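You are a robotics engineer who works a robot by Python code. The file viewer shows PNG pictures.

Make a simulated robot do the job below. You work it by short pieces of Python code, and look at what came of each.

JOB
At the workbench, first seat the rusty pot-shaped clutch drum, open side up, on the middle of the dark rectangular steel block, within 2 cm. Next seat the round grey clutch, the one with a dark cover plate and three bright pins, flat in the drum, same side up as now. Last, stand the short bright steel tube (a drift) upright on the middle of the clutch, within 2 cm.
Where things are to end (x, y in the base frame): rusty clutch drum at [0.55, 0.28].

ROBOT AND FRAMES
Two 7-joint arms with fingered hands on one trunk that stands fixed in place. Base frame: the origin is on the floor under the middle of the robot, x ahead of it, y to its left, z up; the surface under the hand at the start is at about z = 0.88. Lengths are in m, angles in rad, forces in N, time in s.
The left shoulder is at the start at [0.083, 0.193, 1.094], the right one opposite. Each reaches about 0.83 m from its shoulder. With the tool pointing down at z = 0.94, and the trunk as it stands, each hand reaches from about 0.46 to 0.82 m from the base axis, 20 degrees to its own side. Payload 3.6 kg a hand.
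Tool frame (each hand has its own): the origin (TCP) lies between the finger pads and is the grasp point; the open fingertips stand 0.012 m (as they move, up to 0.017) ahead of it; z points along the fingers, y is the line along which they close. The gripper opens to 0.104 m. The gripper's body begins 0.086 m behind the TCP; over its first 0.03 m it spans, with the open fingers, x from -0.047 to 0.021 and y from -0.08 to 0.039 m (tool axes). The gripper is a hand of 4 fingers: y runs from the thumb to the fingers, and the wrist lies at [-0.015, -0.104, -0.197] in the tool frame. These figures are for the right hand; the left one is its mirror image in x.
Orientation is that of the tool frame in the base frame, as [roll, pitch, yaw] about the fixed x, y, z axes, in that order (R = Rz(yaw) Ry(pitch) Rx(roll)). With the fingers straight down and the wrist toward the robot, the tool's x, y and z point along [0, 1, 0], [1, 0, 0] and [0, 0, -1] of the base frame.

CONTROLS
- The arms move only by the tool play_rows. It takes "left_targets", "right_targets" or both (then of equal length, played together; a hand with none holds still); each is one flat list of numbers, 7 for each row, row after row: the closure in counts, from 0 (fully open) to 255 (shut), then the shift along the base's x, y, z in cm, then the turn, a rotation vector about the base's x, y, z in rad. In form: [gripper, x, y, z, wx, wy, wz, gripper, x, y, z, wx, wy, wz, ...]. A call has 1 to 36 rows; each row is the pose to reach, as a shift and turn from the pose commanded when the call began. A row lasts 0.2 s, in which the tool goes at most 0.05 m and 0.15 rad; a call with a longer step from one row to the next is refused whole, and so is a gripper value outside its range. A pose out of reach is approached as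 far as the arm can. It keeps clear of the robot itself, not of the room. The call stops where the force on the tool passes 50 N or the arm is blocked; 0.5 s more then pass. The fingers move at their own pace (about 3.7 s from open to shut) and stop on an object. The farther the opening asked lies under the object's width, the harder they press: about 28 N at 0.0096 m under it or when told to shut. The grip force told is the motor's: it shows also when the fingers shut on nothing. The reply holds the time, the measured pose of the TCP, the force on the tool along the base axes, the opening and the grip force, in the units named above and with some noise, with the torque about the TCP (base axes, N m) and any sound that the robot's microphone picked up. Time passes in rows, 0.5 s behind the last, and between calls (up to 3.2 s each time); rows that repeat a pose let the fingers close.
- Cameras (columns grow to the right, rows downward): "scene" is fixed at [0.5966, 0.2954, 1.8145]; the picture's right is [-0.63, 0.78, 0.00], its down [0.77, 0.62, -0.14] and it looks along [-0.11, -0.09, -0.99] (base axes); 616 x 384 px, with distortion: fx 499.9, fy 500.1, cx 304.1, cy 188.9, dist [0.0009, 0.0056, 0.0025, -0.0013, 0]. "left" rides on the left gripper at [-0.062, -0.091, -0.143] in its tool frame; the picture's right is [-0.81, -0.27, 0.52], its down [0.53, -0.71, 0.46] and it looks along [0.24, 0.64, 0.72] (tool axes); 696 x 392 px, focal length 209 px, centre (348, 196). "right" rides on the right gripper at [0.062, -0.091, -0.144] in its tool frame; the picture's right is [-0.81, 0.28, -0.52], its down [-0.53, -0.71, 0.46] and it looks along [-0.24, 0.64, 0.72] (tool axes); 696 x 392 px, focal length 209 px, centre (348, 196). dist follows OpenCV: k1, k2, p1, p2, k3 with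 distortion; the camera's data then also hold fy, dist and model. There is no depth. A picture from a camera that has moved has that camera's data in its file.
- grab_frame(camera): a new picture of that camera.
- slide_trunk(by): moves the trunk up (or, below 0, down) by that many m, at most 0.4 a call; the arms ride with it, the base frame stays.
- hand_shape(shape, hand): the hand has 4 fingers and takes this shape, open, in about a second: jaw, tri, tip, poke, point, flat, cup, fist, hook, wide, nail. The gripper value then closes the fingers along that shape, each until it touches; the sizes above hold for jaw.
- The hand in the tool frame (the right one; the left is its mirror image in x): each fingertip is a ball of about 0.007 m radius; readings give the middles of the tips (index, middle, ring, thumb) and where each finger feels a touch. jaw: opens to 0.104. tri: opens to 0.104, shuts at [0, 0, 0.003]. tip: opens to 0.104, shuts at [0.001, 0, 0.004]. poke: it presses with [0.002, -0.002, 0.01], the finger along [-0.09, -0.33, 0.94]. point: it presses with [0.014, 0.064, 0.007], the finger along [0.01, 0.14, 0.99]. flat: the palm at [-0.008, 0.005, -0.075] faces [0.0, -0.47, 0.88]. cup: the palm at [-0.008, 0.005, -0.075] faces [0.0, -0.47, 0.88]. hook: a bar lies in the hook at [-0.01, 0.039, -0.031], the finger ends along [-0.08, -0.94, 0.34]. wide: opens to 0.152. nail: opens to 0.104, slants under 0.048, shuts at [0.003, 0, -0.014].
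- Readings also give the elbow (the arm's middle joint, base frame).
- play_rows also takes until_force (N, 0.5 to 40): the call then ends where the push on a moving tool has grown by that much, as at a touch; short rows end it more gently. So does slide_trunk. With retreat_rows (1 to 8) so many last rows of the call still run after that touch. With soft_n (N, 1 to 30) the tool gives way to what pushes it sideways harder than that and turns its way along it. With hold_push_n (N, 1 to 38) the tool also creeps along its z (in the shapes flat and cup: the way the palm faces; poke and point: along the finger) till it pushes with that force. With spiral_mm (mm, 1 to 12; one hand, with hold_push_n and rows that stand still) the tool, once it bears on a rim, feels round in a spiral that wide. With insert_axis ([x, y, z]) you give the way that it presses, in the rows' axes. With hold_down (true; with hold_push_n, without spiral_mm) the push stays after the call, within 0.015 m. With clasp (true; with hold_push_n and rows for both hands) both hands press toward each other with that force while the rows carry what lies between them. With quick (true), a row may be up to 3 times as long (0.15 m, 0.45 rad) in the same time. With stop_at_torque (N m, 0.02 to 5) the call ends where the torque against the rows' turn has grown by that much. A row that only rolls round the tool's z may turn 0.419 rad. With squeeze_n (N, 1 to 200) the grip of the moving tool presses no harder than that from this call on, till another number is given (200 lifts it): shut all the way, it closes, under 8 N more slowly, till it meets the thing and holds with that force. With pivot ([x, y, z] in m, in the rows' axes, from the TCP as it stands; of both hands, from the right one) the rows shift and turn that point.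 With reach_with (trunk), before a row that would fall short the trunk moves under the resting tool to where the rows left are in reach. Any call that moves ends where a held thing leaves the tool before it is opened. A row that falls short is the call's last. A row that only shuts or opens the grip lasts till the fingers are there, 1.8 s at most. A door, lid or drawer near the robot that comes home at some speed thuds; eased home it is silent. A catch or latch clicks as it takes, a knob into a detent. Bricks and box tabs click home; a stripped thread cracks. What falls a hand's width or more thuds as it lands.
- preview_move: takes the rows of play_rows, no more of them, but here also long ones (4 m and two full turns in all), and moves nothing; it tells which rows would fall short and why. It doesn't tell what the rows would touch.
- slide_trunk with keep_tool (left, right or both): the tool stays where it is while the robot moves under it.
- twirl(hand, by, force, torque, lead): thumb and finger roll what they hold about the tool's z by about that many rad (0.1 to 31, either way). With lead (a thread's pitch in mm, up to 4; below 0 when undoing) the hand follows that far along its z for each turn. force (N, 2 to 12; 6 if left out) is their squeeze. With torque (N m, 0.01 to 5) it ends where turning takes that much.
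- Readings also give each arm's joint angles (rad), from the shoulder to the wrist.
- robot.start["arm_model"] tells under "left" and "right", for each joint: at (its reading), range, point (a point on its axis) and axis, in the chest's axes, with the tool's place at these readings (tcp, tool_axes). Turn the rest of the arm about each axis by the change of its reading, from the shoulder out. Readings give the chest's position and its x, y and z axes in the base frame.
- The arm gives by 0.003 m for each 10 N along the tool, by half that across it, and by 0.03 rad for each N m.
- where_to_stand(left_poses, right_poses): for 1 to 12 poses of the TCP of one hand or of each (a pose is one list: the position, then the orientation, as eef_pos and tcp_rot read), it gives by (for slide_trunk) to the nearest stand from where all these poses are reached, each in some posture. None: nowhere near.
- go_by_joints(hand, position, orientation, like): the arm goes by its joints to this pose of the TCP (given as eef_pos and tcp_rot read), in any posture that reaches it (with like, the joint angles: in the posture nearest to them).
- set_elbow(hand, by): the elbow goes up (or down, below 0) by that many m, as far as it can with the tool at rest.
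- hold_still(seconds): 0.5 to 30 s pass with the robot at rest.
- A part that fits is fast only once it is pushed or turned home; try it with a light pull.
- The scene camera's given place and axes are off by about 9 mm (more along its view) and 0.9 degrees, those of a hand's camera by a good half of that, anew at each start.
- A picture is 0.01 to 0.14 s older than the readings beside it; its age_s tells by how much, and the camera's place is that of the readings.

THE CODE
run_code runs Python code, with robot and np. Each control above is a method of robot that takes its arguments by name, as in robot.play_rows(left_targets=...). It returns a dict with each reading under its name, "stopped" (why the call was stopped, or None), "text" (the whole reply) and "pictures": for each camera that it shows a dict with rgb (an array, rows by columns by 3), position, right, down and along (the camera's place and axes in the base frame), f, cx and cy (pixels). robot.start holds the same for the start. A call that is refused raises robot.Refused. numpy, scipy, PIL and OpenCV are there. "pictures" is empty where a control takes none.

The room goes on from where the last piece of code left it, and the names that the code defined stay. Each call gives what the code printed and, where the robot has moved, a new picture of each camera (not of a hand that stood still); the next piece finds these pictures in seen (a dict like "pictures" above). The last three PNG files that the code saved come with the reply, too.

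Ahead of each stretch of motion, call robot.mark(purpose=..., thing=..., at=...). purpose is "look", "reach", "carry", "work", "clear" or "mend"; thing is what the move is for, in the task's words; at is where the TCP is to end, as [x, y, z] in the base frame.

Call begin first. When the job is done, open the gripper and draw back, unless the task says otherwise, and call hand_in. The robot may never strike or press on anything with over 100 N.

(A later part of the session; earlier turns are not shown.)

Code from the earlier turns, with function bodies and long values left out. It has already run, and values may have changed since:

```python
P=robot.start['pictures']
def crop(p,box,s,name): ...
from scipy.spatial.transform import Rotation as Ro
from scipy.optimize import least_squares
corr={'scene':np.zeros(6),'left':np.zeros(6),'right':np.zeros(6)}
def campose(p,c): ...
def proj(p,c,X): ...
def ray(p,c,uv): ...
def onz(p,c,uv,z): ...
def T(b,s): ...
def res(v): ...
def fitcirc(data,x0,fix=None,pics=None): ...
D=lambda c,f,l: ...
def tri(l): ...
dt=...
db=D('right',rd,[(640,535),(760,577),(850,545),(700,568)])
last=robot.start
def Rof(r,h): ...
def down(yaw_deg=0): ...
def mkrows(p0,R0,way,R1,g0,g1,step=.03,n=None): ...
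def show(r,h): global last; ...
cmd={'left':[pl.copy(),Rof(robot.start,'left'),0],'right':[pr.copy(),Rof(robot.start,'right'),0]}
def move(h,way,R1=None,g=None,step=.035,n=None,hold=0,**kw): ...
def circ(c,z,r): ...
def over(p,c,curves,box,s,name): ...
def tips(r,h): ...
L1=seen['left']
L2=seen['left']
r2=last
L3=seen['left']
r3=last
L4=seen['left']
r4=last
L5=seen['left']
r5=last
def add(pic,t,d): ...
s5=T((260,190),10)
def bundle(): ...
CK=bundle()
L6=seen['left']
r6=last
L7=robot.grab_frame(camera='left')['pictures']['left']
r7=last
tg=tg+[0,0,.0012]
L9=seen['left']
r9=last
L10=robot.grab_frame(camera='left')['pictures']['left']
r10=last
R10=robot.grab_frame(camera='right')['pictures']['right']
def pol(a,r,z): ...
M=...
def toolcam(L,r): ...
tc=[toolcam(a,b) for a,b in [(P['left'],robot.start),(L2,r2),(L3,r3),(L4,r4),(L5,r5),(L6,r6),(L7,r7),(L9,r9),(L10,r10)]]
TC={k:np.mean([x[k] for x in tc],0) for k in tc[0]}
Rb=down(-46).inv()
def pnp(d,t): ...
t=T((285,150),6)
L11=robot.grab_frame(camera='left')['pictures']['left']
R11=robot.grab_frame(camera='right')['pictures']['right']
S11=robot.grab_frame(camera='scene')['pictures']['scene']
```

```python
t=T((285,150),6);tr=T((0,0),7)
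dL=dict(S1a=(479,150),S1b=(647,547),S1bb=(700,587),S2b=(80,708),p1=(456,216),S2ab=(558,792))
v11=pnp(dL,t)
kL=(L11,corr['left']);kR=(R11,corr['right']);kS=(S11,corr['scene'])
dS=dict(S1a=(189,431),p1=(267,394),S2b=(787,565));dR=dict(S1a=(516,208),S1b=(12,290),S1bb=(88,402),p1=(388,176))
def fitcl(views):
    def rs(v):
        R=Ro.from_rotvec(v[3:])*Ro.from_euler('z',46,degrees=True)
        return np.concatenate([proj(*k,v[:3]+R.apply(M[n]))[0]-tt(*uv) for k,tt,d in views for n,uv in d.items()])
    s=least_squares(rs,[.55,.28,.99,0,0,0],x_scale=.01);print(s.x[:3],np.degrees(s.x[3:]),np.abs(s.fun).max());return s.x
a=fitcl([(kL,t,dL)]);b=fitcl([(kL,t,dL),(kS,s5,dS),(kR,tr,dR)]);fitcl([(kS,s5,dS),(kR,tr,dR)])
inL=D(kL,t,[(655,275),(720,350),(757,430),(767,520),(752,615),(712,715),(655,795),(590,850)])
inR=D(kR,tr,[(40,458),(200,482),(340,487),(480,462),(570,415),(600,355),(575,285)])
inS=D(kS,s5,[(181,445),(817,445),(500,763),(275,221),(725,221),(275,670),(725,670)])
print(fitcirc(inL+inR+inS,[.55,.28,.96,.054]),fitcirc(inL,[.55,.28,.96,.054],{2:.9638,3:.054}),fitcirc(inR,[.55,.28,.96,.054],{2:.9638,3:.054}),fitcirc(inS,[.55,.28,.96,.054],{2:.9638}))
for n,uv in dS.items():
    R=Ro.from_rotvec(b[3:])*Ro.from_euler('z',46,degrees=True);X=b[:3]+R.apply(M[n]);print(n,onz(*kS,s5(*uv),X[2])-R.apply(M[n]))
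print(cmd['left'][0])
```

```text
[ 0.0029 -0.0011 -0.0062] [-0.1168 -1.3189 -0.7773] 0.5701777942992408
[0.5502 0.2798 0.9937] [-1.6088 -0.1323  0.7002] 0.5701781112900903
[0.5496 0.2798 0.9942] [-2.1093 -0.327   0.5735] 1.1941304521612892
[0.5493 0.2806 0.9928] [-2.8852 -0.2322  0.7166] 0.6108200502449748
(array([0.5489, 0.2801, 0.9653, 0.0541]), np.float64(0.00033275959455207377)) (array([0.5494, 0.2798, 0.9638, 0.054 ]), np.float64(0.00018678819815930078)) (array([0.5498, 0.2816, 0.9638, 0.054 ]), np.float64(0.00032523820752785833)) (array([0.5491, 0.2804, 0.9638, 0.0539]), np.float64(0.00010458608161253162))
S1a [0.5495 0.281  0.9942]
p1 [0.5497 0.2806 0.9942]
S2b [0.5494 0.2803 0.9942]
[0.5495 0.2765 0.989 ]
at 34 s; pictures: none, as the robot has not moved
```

```python
robot.mark(purpose='carry',thing='grey clutch',at=[.551,.2776,.9745])
R1=Ro.from_rotvec(np.radians([1.9,-.5,0]))*cmd['left'][1]
r=move('left',[cmd['left'][0]+[-.0005,0,-.0138]],R1,n=8,hold=2,until_force=3)
L12=robot.grab_frame(camera='left')['pictures']['left'];r12=last
R12=robot.grab_frame(camera='right')['pictures']['right']
S12=robot.grab_frame(camera='scene')['pictures']['scene']
crop(L12,(285,150,445,330),6,'a.png');crop(S12,(260,190,360,285),10,'b.png');crop(R12,(0,0,150,120),7,'c.png')
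```

```text
t 36.5 stopped stopped in row 10 (left hand): the force on the tool changed by as much as was asked; the commanded pose now lies on the row's line, as far along as the tool got
  left_eef_pos [0.552, 0.2766, 0.9749]
  left_tcp_rot [3.127, -0.032, 1.572]
  left_contact_force [-0.7, -0.1, -4.8]
  left_mean force [-0.28, 1.24, -2.43]
  left_moment [-0.01, 0.01, -0.01]
  left_finger_gap 0.0916
  left_gripper_force 27.9
  left_shape wide
  left_fingertips [[-0.0058, 0.0536, 0.0029], [0.011, 0.0538, 0.0047], [0.0271, 0.0485, 0.0016], [-0.0001, -0.0572, 0.0025]]
  left_touch [[-0.006, 0.0485, -0.0003], [0.0098, 0.0503, 0.004], [0.0263, 0.044, 0.001], [-0.0006, -0.0511, -0.0063]]
  left_joint angles [-0.354, 2.009, 1.045, 1.972, 1.312, -1.098, 0.894]
  left_elbow [0.215, 0.4644, 1.1736]
  right_mean force [0.71, -0.11, 0.19]
  left joints allow a turn about the tool's z of [2.443, -1.92]
  stopped in row 10 (left hand) the force on the tool changed by as much as was asked; the commanded pose now lies on the row's line, as far along as the tool got
at 36 s; pictures: scene, left, a.png, b.png, c.png
```

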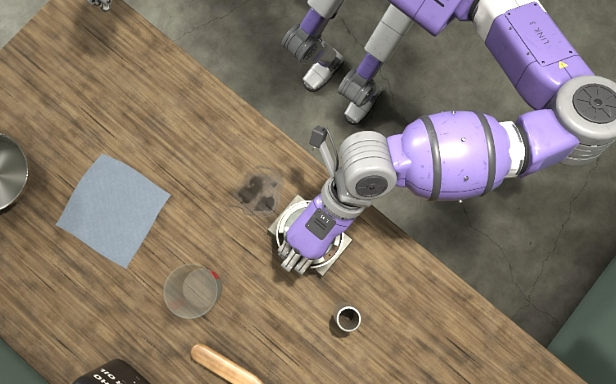

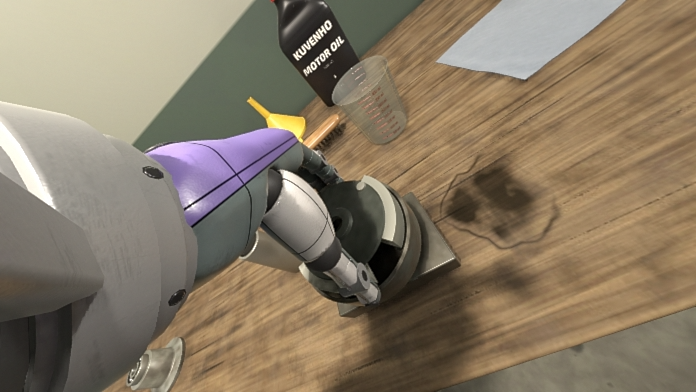

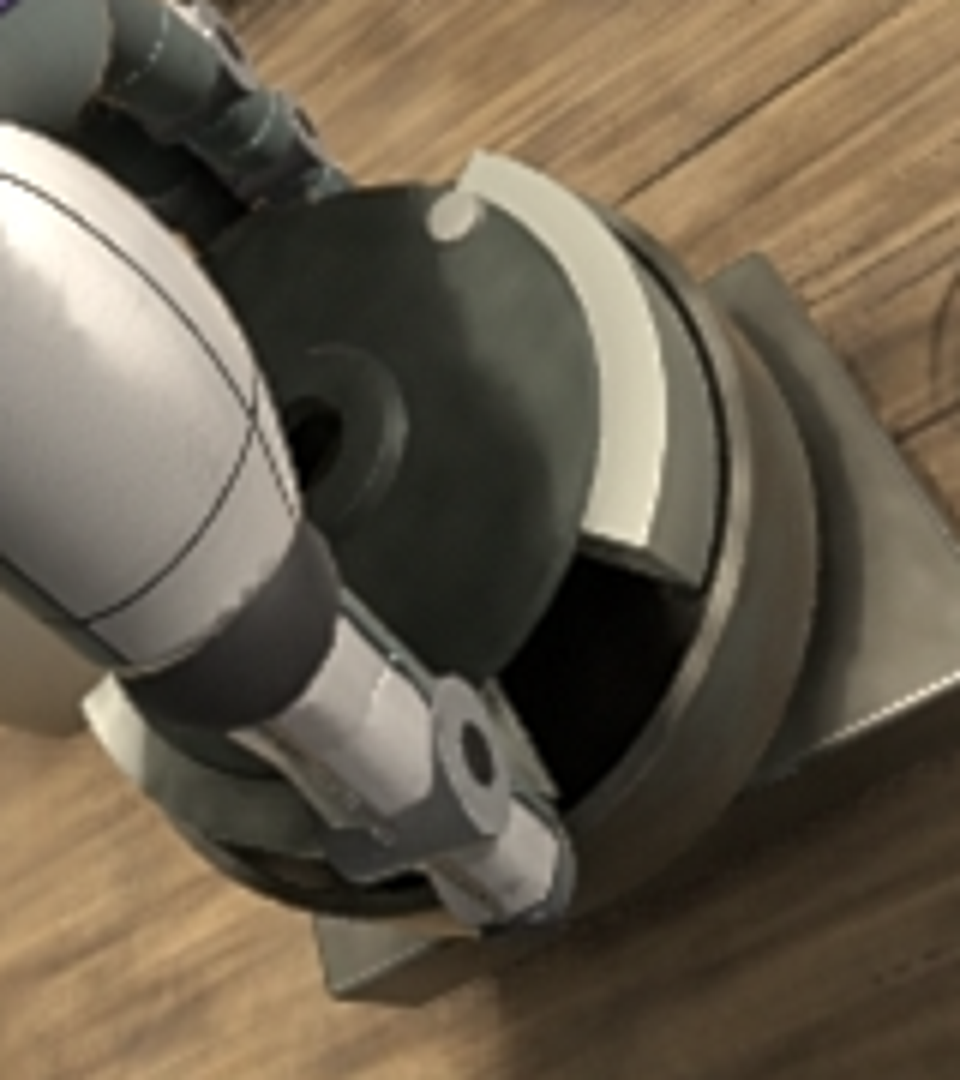

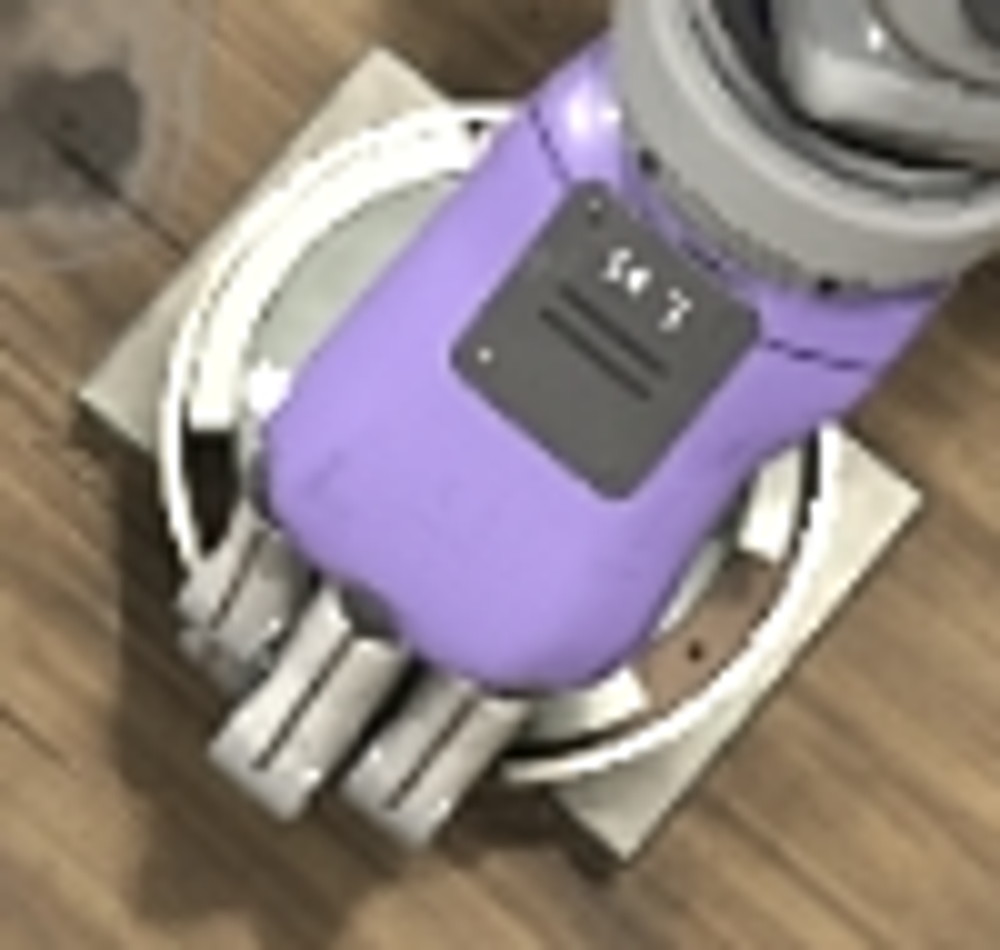

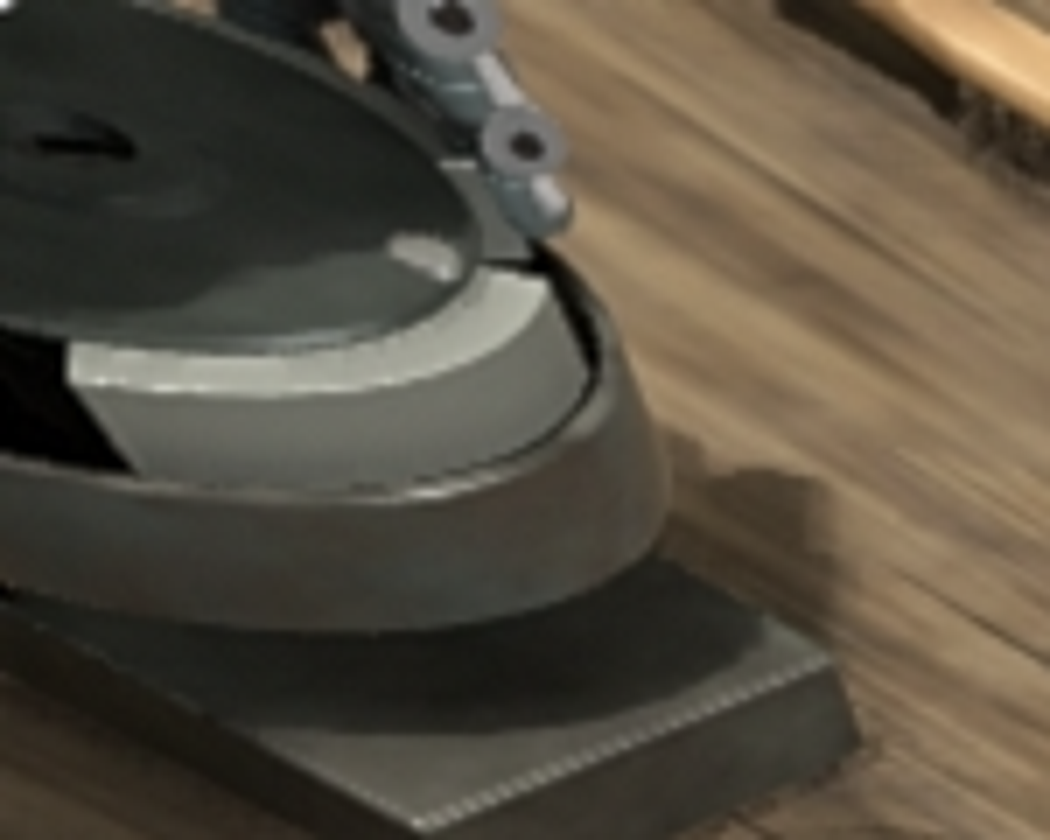

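```python
robot.mark(purpose='clear',thing='grey clutch',at=[.552,.2766,.975])
rows=[]
for g in (105,88,72,55): rows+=[g,0,0,0,0,0,0]
r=robot.play_rows(left_targets=rows);show(r,'left');print(r['text'][-300:])
cmd['left']=[np.array(r['left_eef_pos']),Rof(r,'left'),55]
L13=robot.grab_frame(camera='left')['pictures']['left'];r13=last
R13=robot.grab_frame(camera='right')['pictures']['right']
S13=robot.grab_frame(camera='scene')['pictures']['scene']
crop(L13,(285,150,445,330),6,'a.png');crop(S13,(260,190,360,285),10,'b.png');crop(R13,(0,0,150,120),7,'c.png')
```

```text
t 38.4 stopped None
  left_eef_pos [0.551, 0.2749, 0.9744]
  left_tcp_rot [3.127, -0.032, 1.572]
  left_contact_force [0.1, 0.4, 0.2]
  left_mean force [0.14, 0.16, -1.13]
  left_moment [0.0, -0.03, -0.02]
  left_finger_gap 0.1206
  left_gripper_force 0.1
  left_shape wide
  left_fingertips [[-0.0061, 0.0652, -0.0015], [0.0115, 0.0665, 0.0003], [0.0279, 0.067, -0.0038], [-0.0023, -0.0667, -0.0034]]
  left_joint angles [-0.354, 2.011, 1.045, 1.974, 1.312, -1.1, 0.895]
  left_elbow [0.2163, 0.4634, 1.1764]
  right_mean force [-0.01, -0.01, 0.05]
  left joints allow a turn about the tool's z of [2.443, -1.92]
9, -1.147, 2.112, -1.574, 1.85, -1.958]
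right_elbow: [0.2739, -0.42, 1.1906]
left joints allow a turn about the tool's z of: [2.443, -1.92]
trunk travel left (down, up): [-0.325, 0.211]
chest position: [0.066, 0.0003, 1.1043]
chest axes: [[0.839, 0.0, -0.5441], [0.0, 1.0, 0.0], [0.5441, 0.0, 0.839]]
at 38 s; pictures: scene, left, a.png, b.png, c.png
```

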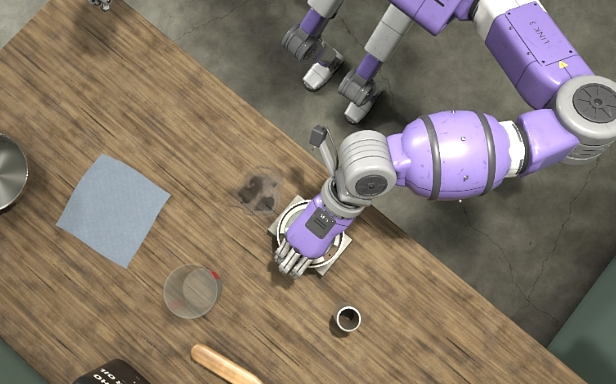

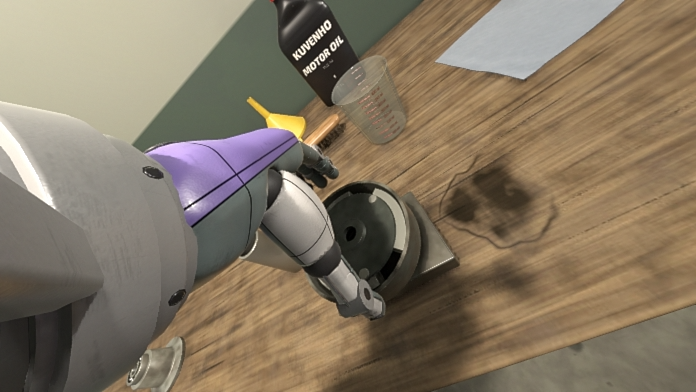

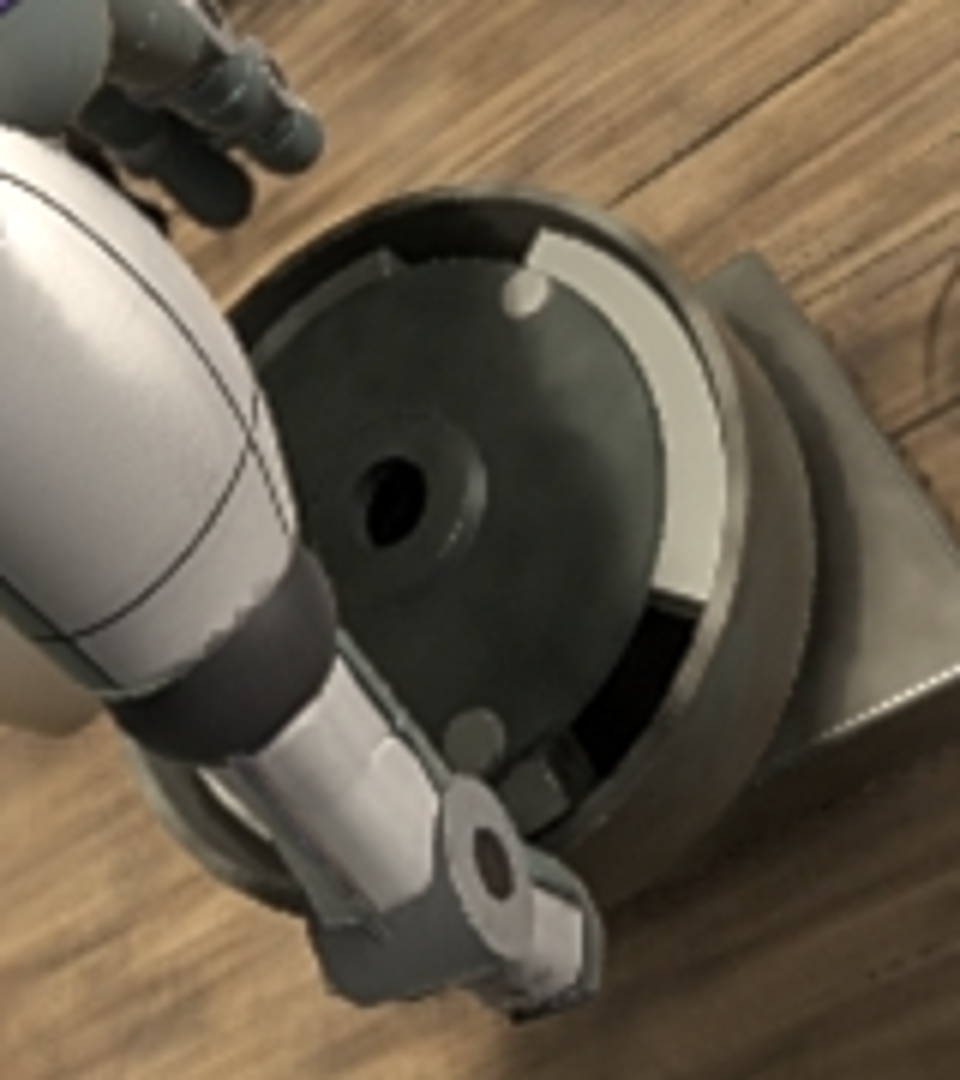

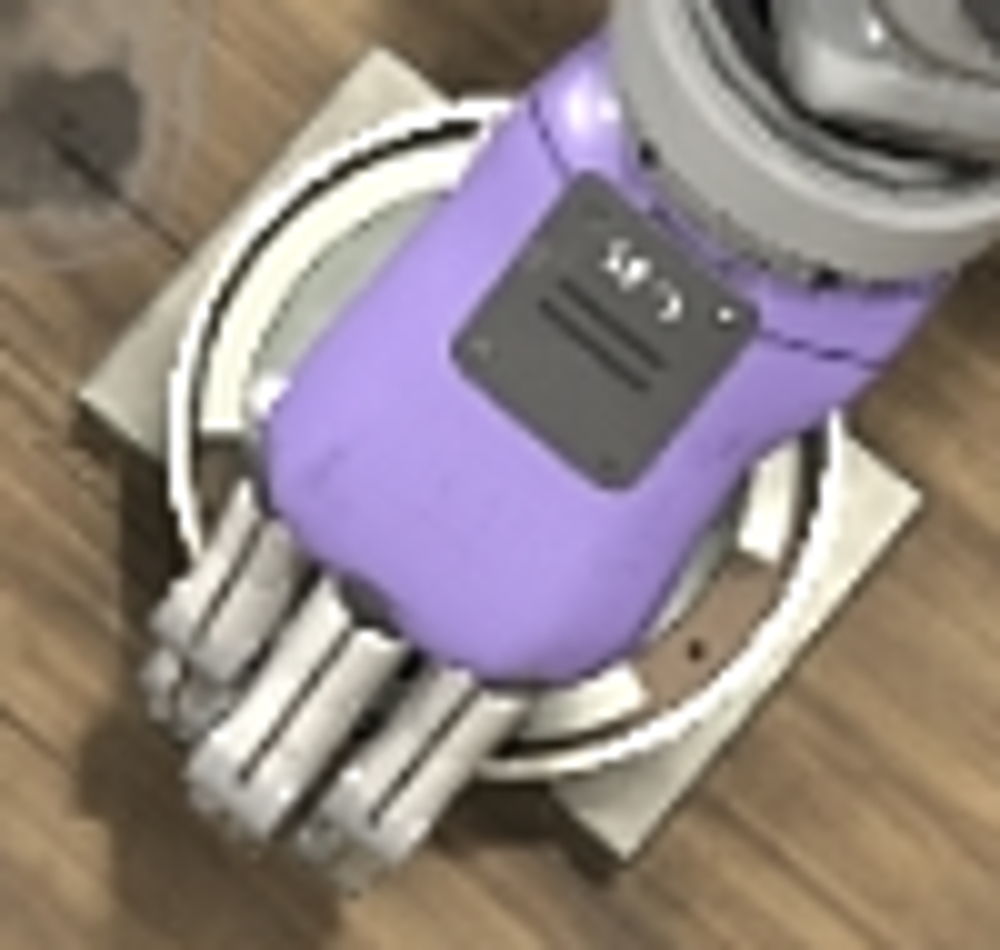

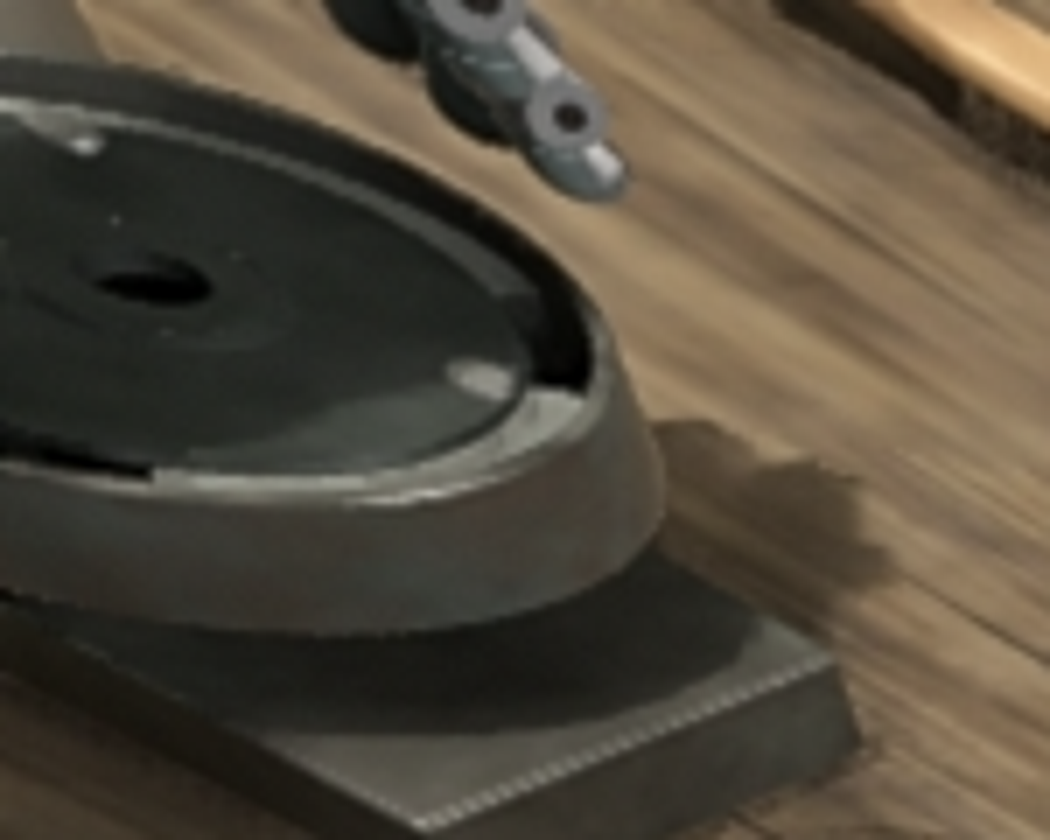

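```python
kL=(L13,corr['left']);kR=(R13,corr['right']);kS=(S13,corr['scene'])
dL=dict(S1a=(541,227),S3b=(385,248),p1=(525,294),p2=(474,738),hole=(396,501),S2a=(570,802))
dS=dict(S1a=(201,431),S2b=(778,563),S3a=(644,700));dR=dict(p1=(482,378),hole=(155,280),p3=(68,130))
fitcl([(kL,t,dL)]);b=fitcl([(kL,t,dL),(kS,s5,dS),(kR,tr,dR)])
dt2=D((L1,CK['L1']),T((280,100),5),[(235,109),(261,140),(240,197),(205,224),(185,128)])
d=fitcirc(dt+dt2,[.61,.42,.97,.02]);print(d);d=d[0];print(fitcirc(db,d,{0:d[0],1:d[1],3:d[3]}))
way=[[.555,.281,.99],[.598,.348,1.0],[d[0],d[1]-.013,.98],[d[0],d[1]-.002,.948]]
print(robot.preview_move(left_targets=mkrows(*cmd['left'][:2],way,down(0),55,135))['text'])
```

```text
[0.5512 0.2797 0.9541] [-2.3617 -1.4685  0.0152] 0.6553359264858045
[0.5489 0.2788 0.9574] [-1.1964  0.4488  1.1211] 1.0453223158054925
(array([0.6145, 0.4197, 0.9693, 0.0213]), np.float64(0.001100796264589529))
(array([0.6145, 0.4197, 0.8831, 0.0213]), np.float64(0.0006970750091955508))
every row is in reach
left fingertips at the last pose, as now bent (base frame): [[0.68, 0.413, 0.951], [0.68, 0.43, 0.949], [0.681, 0.447, 0.953], [0.547, 0.417, 0.952]]
at 38 s; pictures: scene
```

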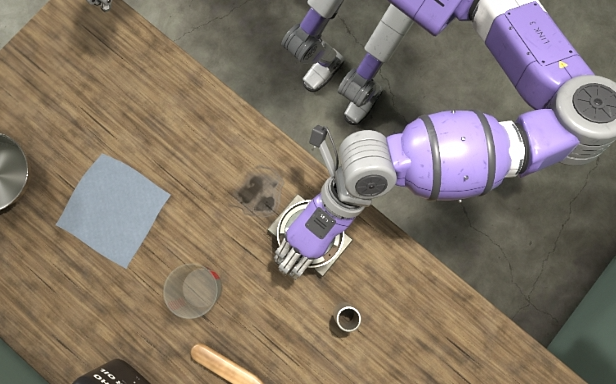

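```python
robot.mark(purpose='reach',thing='steel tube (drift)',at=[float(x) for x in way[-1]])
r=move('left',way,down(0),g=135,step=.028)
L14=robot.grab_frame(camera='left')['pictures']['left'];r14=last
R14=robot.grab_frame(camera='right')['pictures']['right']
S14=robot.grab_frame(camera='scene')['pictures']['scene']
over(L14,corr['left'],[circ(d,.9693,.021),circ(d,.881,.021),tips(r,'left')],(285,150,445,330),6,'a.png');crop(S14,(260,190,360,285),10,'b.png')
```

```text
t 41.1 stopped None
  left_eef_pos [0.6152, 0.4184, 0.9494]
  left_tcp_rot [3.139, 0.0, 1.569]
  left_contact_force [-0.3, 0.1, 0.1]
  left_moment [0.01, 0.03, -0.04]
  left_finger_gap 0.074
  left_gripper_force 0.1
  left_shape wide
  left_fingertips [[-0.0056, 0.0421, 0.0043], [0.0105, 0.043, 0.0038], [0.0272, 0.043, 0.0001], [0.0009, -0.0429, 0.0042]]
  left_joint angles [-0.517, 1.984, 1.068, 1.426, 1.599, -0.908, 0.274]
  left_elbow [0.2203, 0.4674, 1.1489]
  left joints allow a turn about the tool's z of [1.047, -1.92]
at 41 s; pictures: scene, left, a.png, b.png
```

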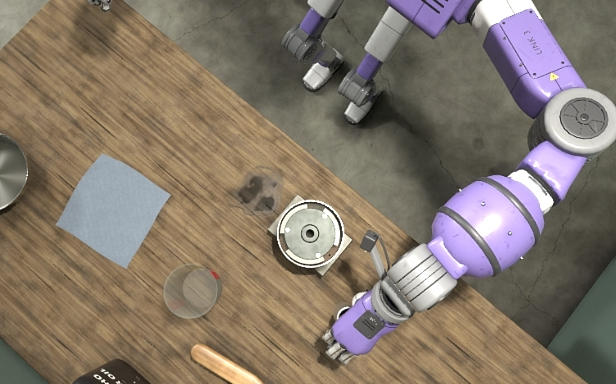

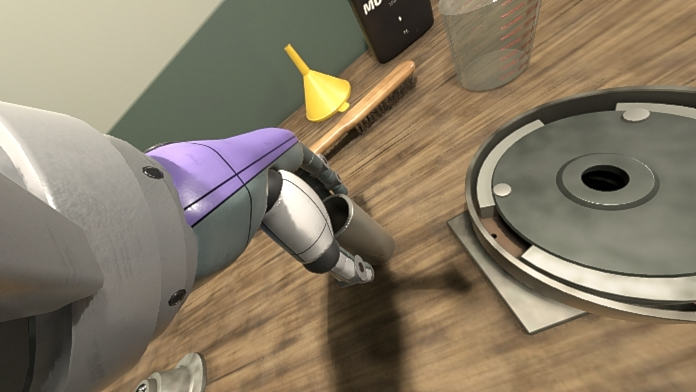

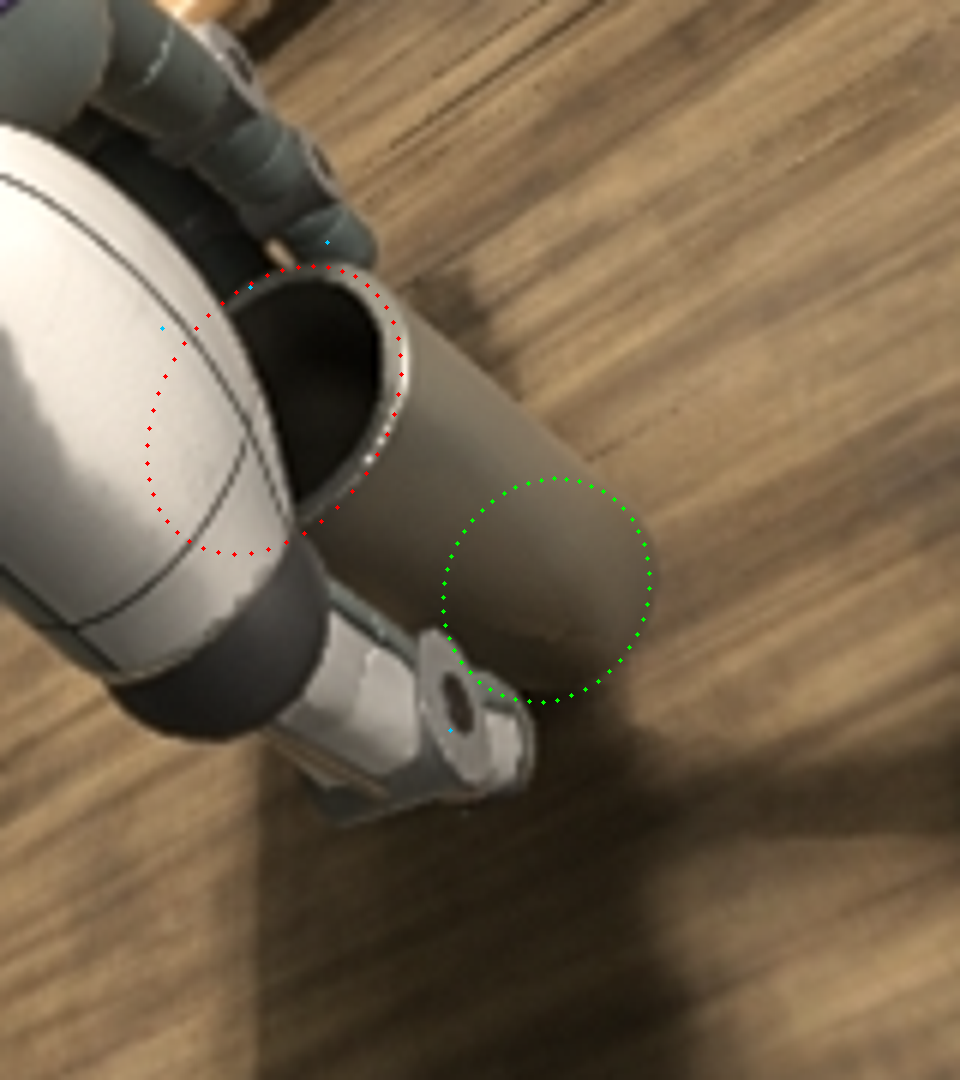

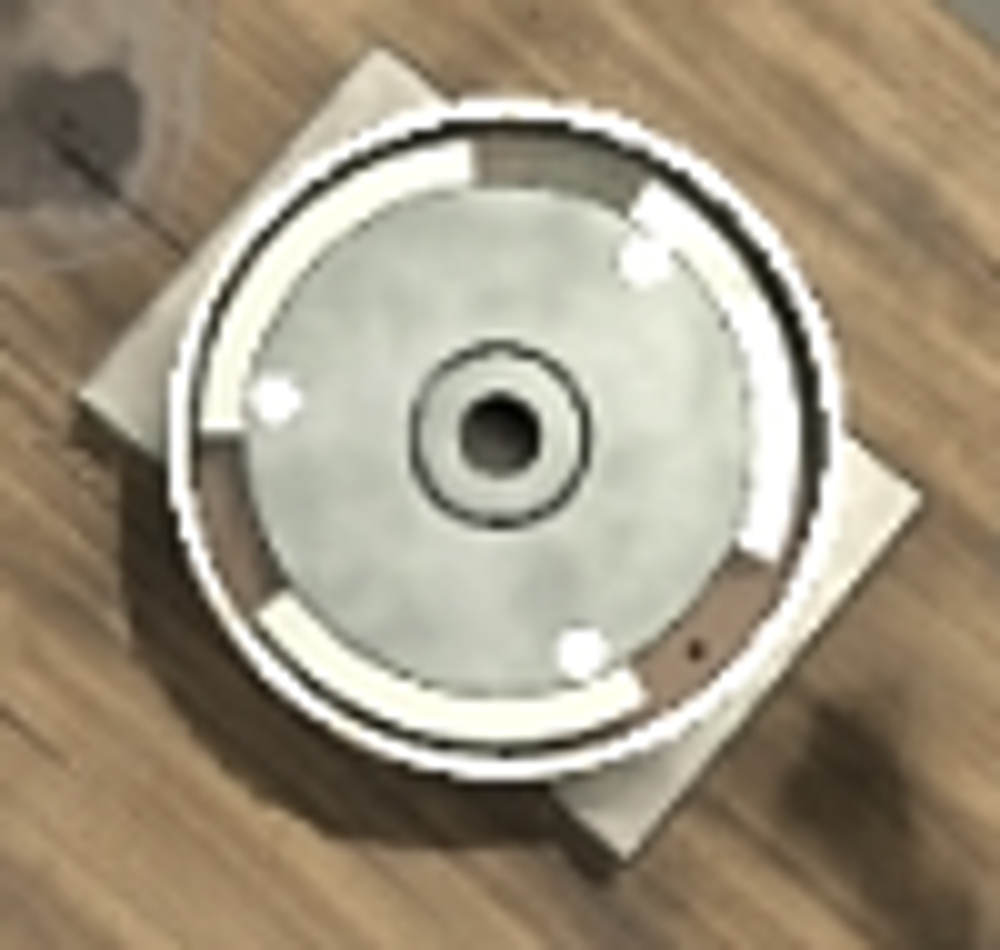

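```python
tg=cmd['left'][0]+[-.0004,-.0013,0]
r=move('left',[tg],g=213,n=5,hold=3,squeeze_n=22)
L15=robot.grab_frame(camera='left')['pictures']['left'];r15=last
over(L15,corr['left'],[circ(d,.9693,.021),circ(d,.881,.021),tips(r,'left')],(285,150,445,330),6,'a.png')
hc,e=tri([((L14,corr['left']),(605,177.5)),((S14,corr['scene']),s5(500,435)),((R13,corr['right']),tr(155,280)),((L13,corr['left']),t(396,501))]);print(hc,e)
```

```text
t 44.3 stopped None
  left_eef_pos [0.6144, 0.4178, 0.9505]
  left_tcp_rot [3.134, 0.0, 1.568]
  left_contact_force [-0.4, -1.3, 0.6]
  left_mean force [-0.48, -0.09, 0.56]
  left_moment [0.03, -0.03, 0.03]
  left_finger_gap 0.0328
  left_gripper_force 15.1
  left_shape wide
  left_fingertips [[-0.0064, 0.0264, 0.0033], [0.011, 0.0246, 0.0032], [0.0271, 0.0202, 0.0001], [0.0003, -0.0233, 0.0038]]
  left_touch [[-0.0039, 0.0216, 0.0039], [0.009, 0.0214, 0.0043], None, [0.0001, -0.0181, 0.0032]]
  left_joint angles [-0.517, 1.984, 1.066, 1.428, 1.597, -0.904, 0.278]
  left_elbow [0.2203, 0.4674, 1.1489]
  right_mean force [-0.21, 0.04, -0.34]
  left joints allow a turn about the tool's z of [1.047, -1.92]
[0.5485 0.2786 0.963 ] [np.float64(0.0004), np.float64(0.0012), np.float64(0.0002), np.float64(0.0007)]
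at 44 s; pictures: scene, left, a.png
```

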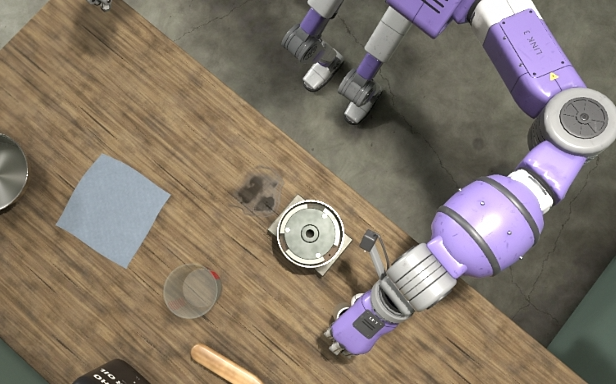

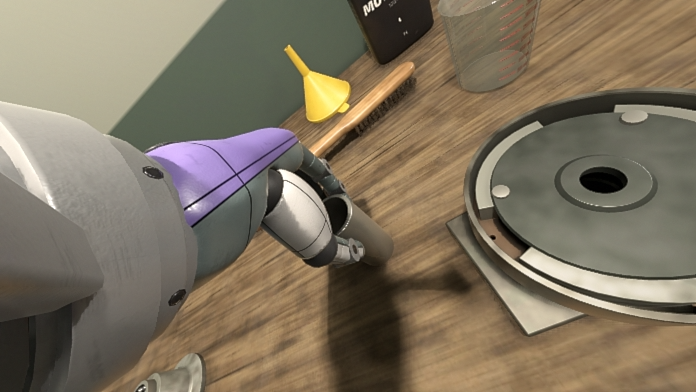

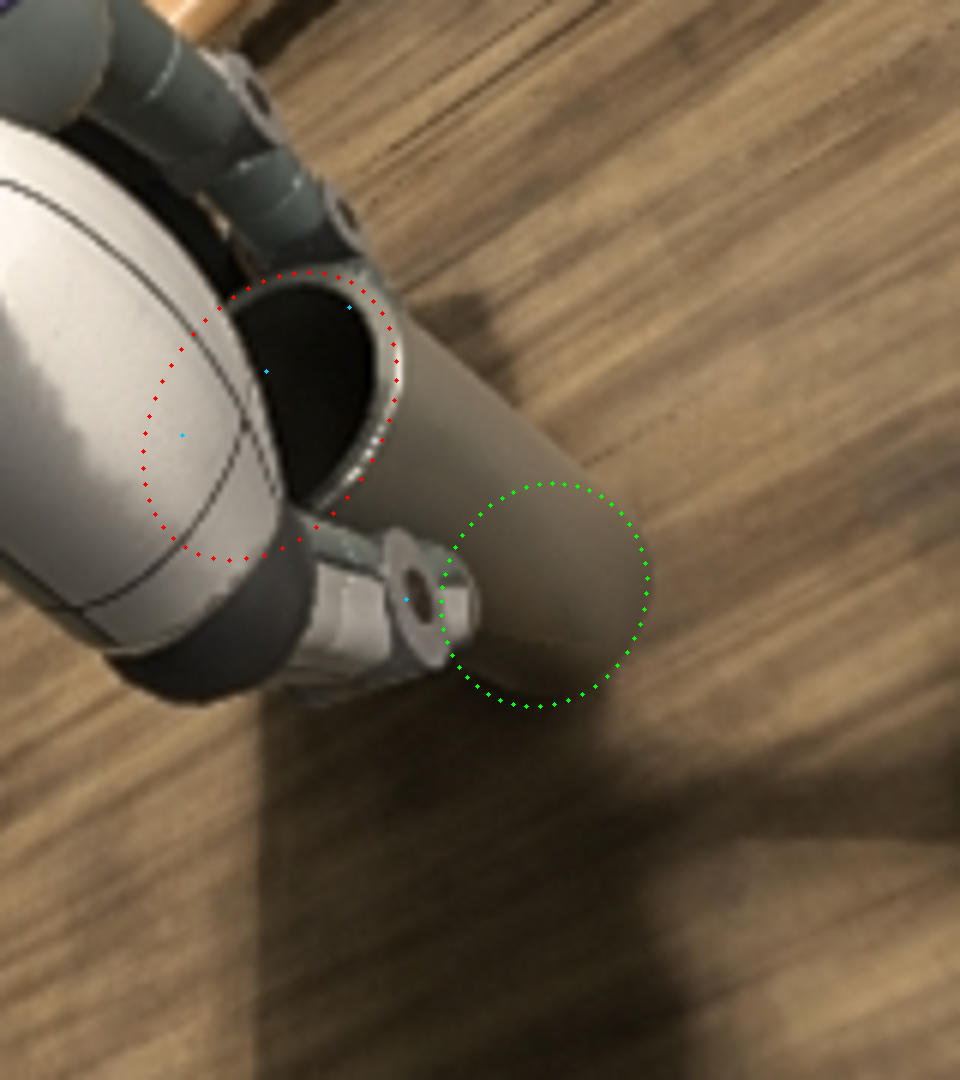

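```python
robot.mark(purpose='carry',thing='steel tube (drift)',at=[.5485,.277,1.03])
p0=cmd['left'][0].copy();cmd['left'][2]=222
r=move('left',[p0+[0,0,.04],p0+[-.012,-.026,.092],p0+[-.045,-.097,.106],p0+[-.066,-.1405,.091]],step=.026,hold=2)
L16=robot.grab_frame(camera='left')['pictures']['left'];r16=last
R16=robot.grab_frame(camera='right')['pictures']['right']
crop(L16,(285,150,445,330),6,'a.png');crop(R16,(0,0,150,120),7,'c.png')
```

```text
t 47.8 stopped None
  left_eef_pos [0.5482, 0.2762, 1.0396]
  left_tcp_rot [3.141, 0.005, 1.567]
  left_contact_force [0.2, 0.2, -1.9]
  left_mean force [0.16, 0.23, -2.64]
  left_moment [0.03, 0.02, -0.03]
  left_finger_gap 0.0325
  left_gripper_force 21.6
  left_shape wide
  left_fingertips [[-0.0064, 0.0264, 0.0033], [0.0118, 0.0258, 0.0027], [0.0271, 0.0202, 0.0001], [0.0004, -0.022, 0.0032]]
  left_touch [[-0.0045, 0.0222, 0.0042], [0.009, 0.0214, 0.003], None, [-0.0003, -0.0173, 0.0021]]
  left_joint angles [-0.25, 2.035, 1.105, 1.883, 1.501, -1.196, 0.778]
  left_elbow [0.2111, 0.4609, 1.1957]
  right_mean force [-0.16, 0.16, 0.1]
  left joints allow a turn about the tool's z of [2.269, -1.745]
at 48 s; pictures: scene, left, a.png, c.png
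```

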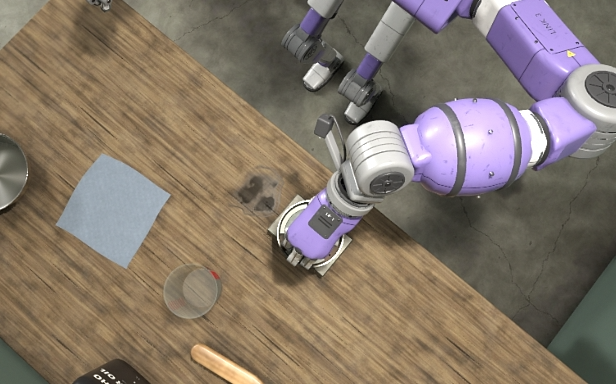

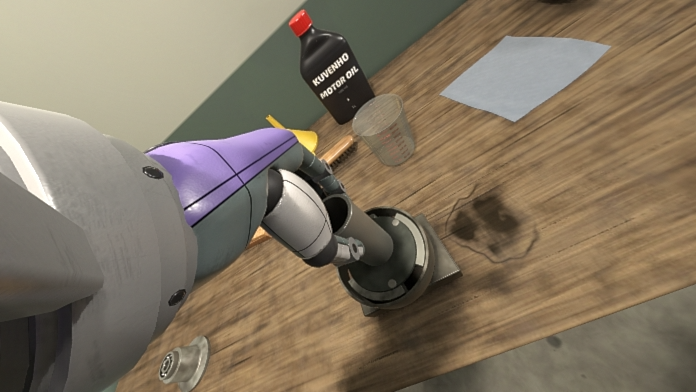

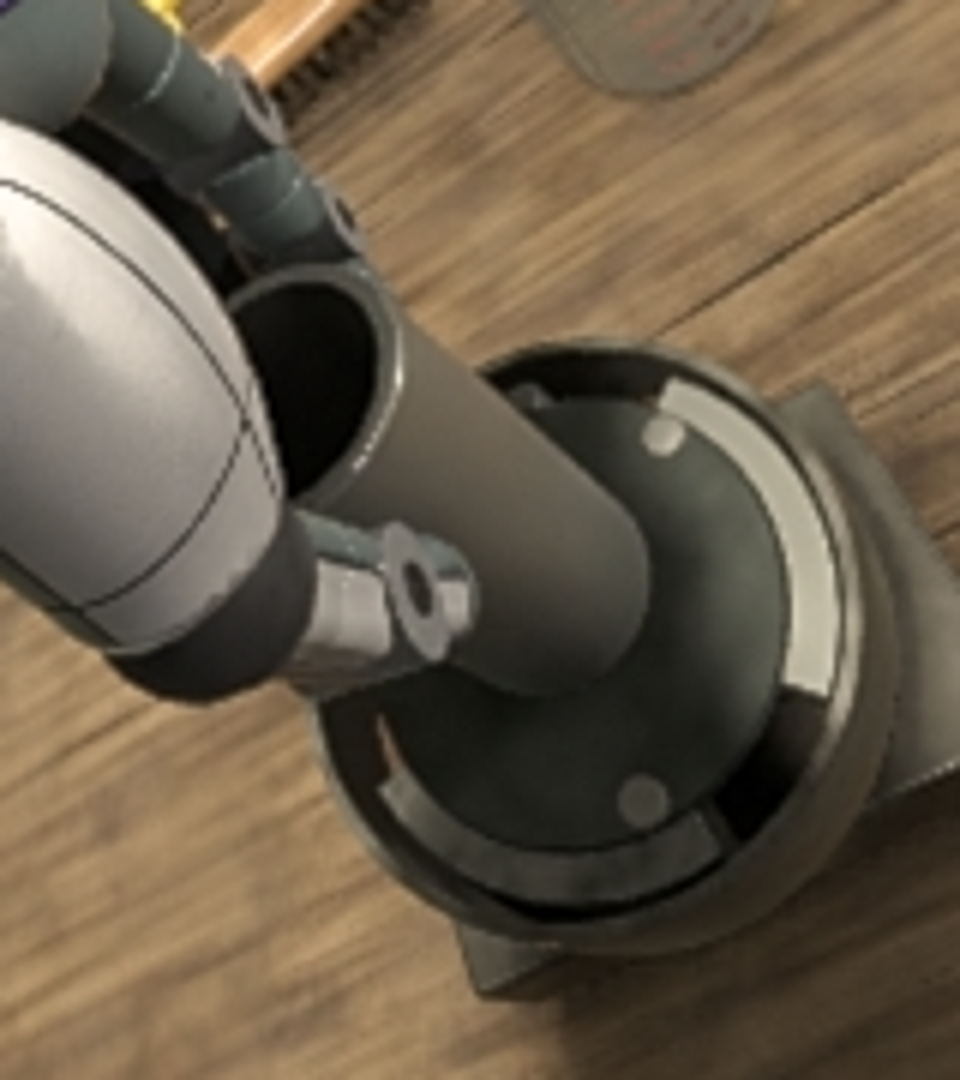

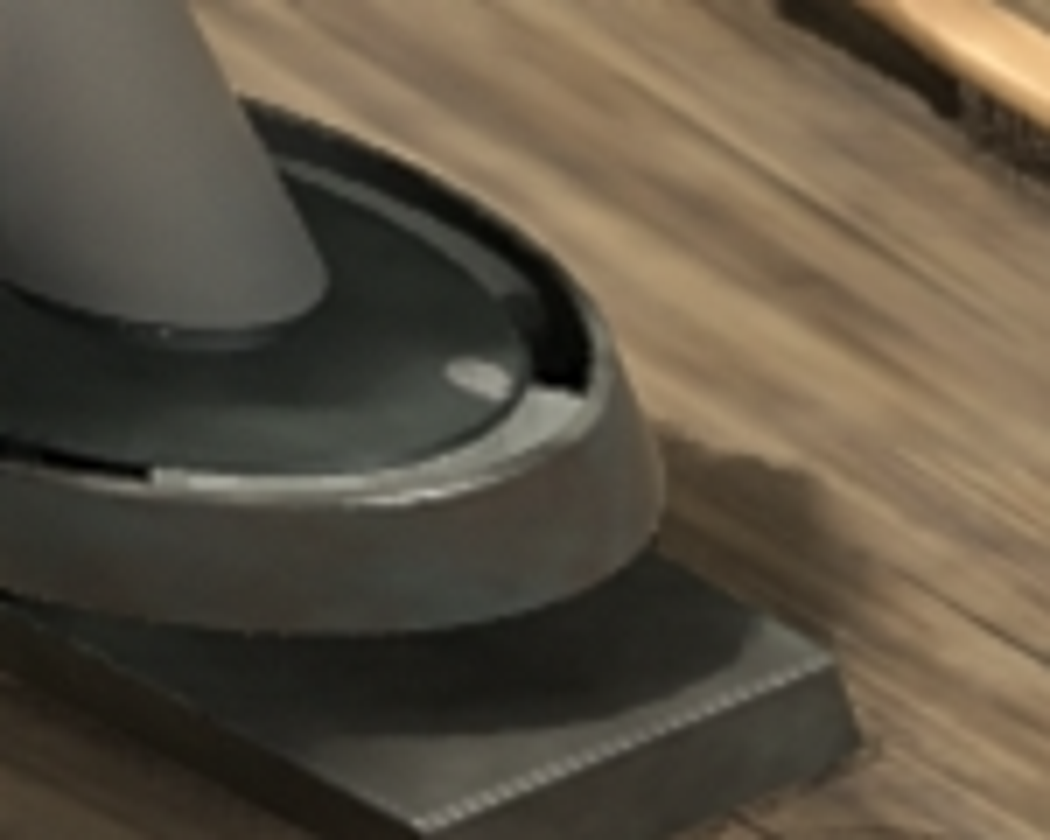

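```python
kL=(L16,corr['left']);kR=(R16,corr['right'])
fL=D(kL,t,[(640,535),(651,580),(640,630),(605,673),(560,695),(515,695)])
fR=D(kR,tr,[(10,283),(80,312),(150,326),(230,329),(295,315),(328,283)])
print(fitcirc(fL+fR,[.55,.28,.97,.021]),fitcirc(fL+fR,[.55,.28,.97,.021],{3:.0207}))
for f in (fL,fR): print(fitcirc(f,[.55,.28,.97,.021],{2:.9705,3:.0207}))
pL=D(kL,t,[(600,398),(720,455),(775,550),(786,630),(762,730),(690,815),(570,848),(450,815),(398,760)])
pR=D(kR,tr,[(200,469),(330,476),(450,450),(527,375),(480,285),(380,210),(60,440)])
print(fitcirc(pL+pR,[.55,.28,.96,.043]))
for f in (pL,pR): print(fitcirc(f,[.55,.28,.96,.043],{2:.960}))
```

```text
(array([0.5483, 0.277 , 0.9703, 0.0202]), np.float64(0.00024510130884383333)) (array([0.5487, 0.2773, 0.9705, 0.0207]), np.float64(0.0002958745468182733))
(array([0.5489, 0.2772, 0.9705, 0.0207]), np.float64(0.00014121251994375433))
(array([0.5484, 0.2774, 0.9705, 0.0207]), np.float64(0.00027546975366923686))
(array([0.5483, 0.2794, 0.9599, 0.0435]), np.float64(0.0007204293538811981))
(array([0.548 , 0.2793, 0.96  , 0.0434]), np.float64(0.0005463626112356076))
(array([0.5483, 0.2791, 0.96  , 0.0434]), np.float64(0.0008053684098307212))
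at 48 s; pictures: none, as the robot has not moved
```

```python
p0=cmd['left'][0].copy()
r=move('left',[p0+[-.0004,.0019,-.005],p0+[-.0004,.0019,-.012]],n=7,hold=2,until_force=3.5)
L17=robot.grab_frame(camera='left')['pictures']['left'];r17=last
R17=robot.grab_frame(camera='right')['pictures']['right']
cu=[circ([.5483,.2793],.96,.0207),circ([.5483,.2793],.96,.0434)]
over(L17,corr['left'],cu,(285,150,445,330),6,'a.png');over(R17,corr['right'],cu,(0,0,150,120),7,'c.png')
```

```text
t 49.7 stopped stopped in row 7 (left hand): the force on the tool changed by as much as was asked; the commanded pose now lies on the row's line, as far along as the tool got
  left_eef_pos [0.5469, 0.2784, 1.0319]
  left_tcp_rot [3.141, 0.005, 1.567]
  left_contact_force [-0.6, 0.8, -1.0]
  left_moment [0.03, -0.04, 0.0]
  left_finger_gap 0.032
  left_gripper_force 22.0
  left_shape wide
  left_fingertips [[-0.0064, 0.0264, 0.0033], [0.0113, 0.0259, 0.0042], [0.0271, 0.0202, 0.0001], [0.0004, -0.022, 0.0032]]
  left_touch [[-0.0042, 0.0223, 0.0037], [0.009, 0.0217, 0.0041], None, [-0.0004, -0.0167, 0.0031]]
  left_joint angles [-0.257, 2.025, 1.093, 1.895, 1.484, -1.18, 0.784]
  left_elbow [0.2094, 0.4647, 1.1936]
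  left joints allow a turn about the tool's z of [2.269, -1.745]
  stopped in row 7 (left hand) the force on the tool changed by as much as was asked; the commanded pose now lies on the row's line, as far along as the tool got
at 50 s; pictures: scene, left, a.png, c.png
```

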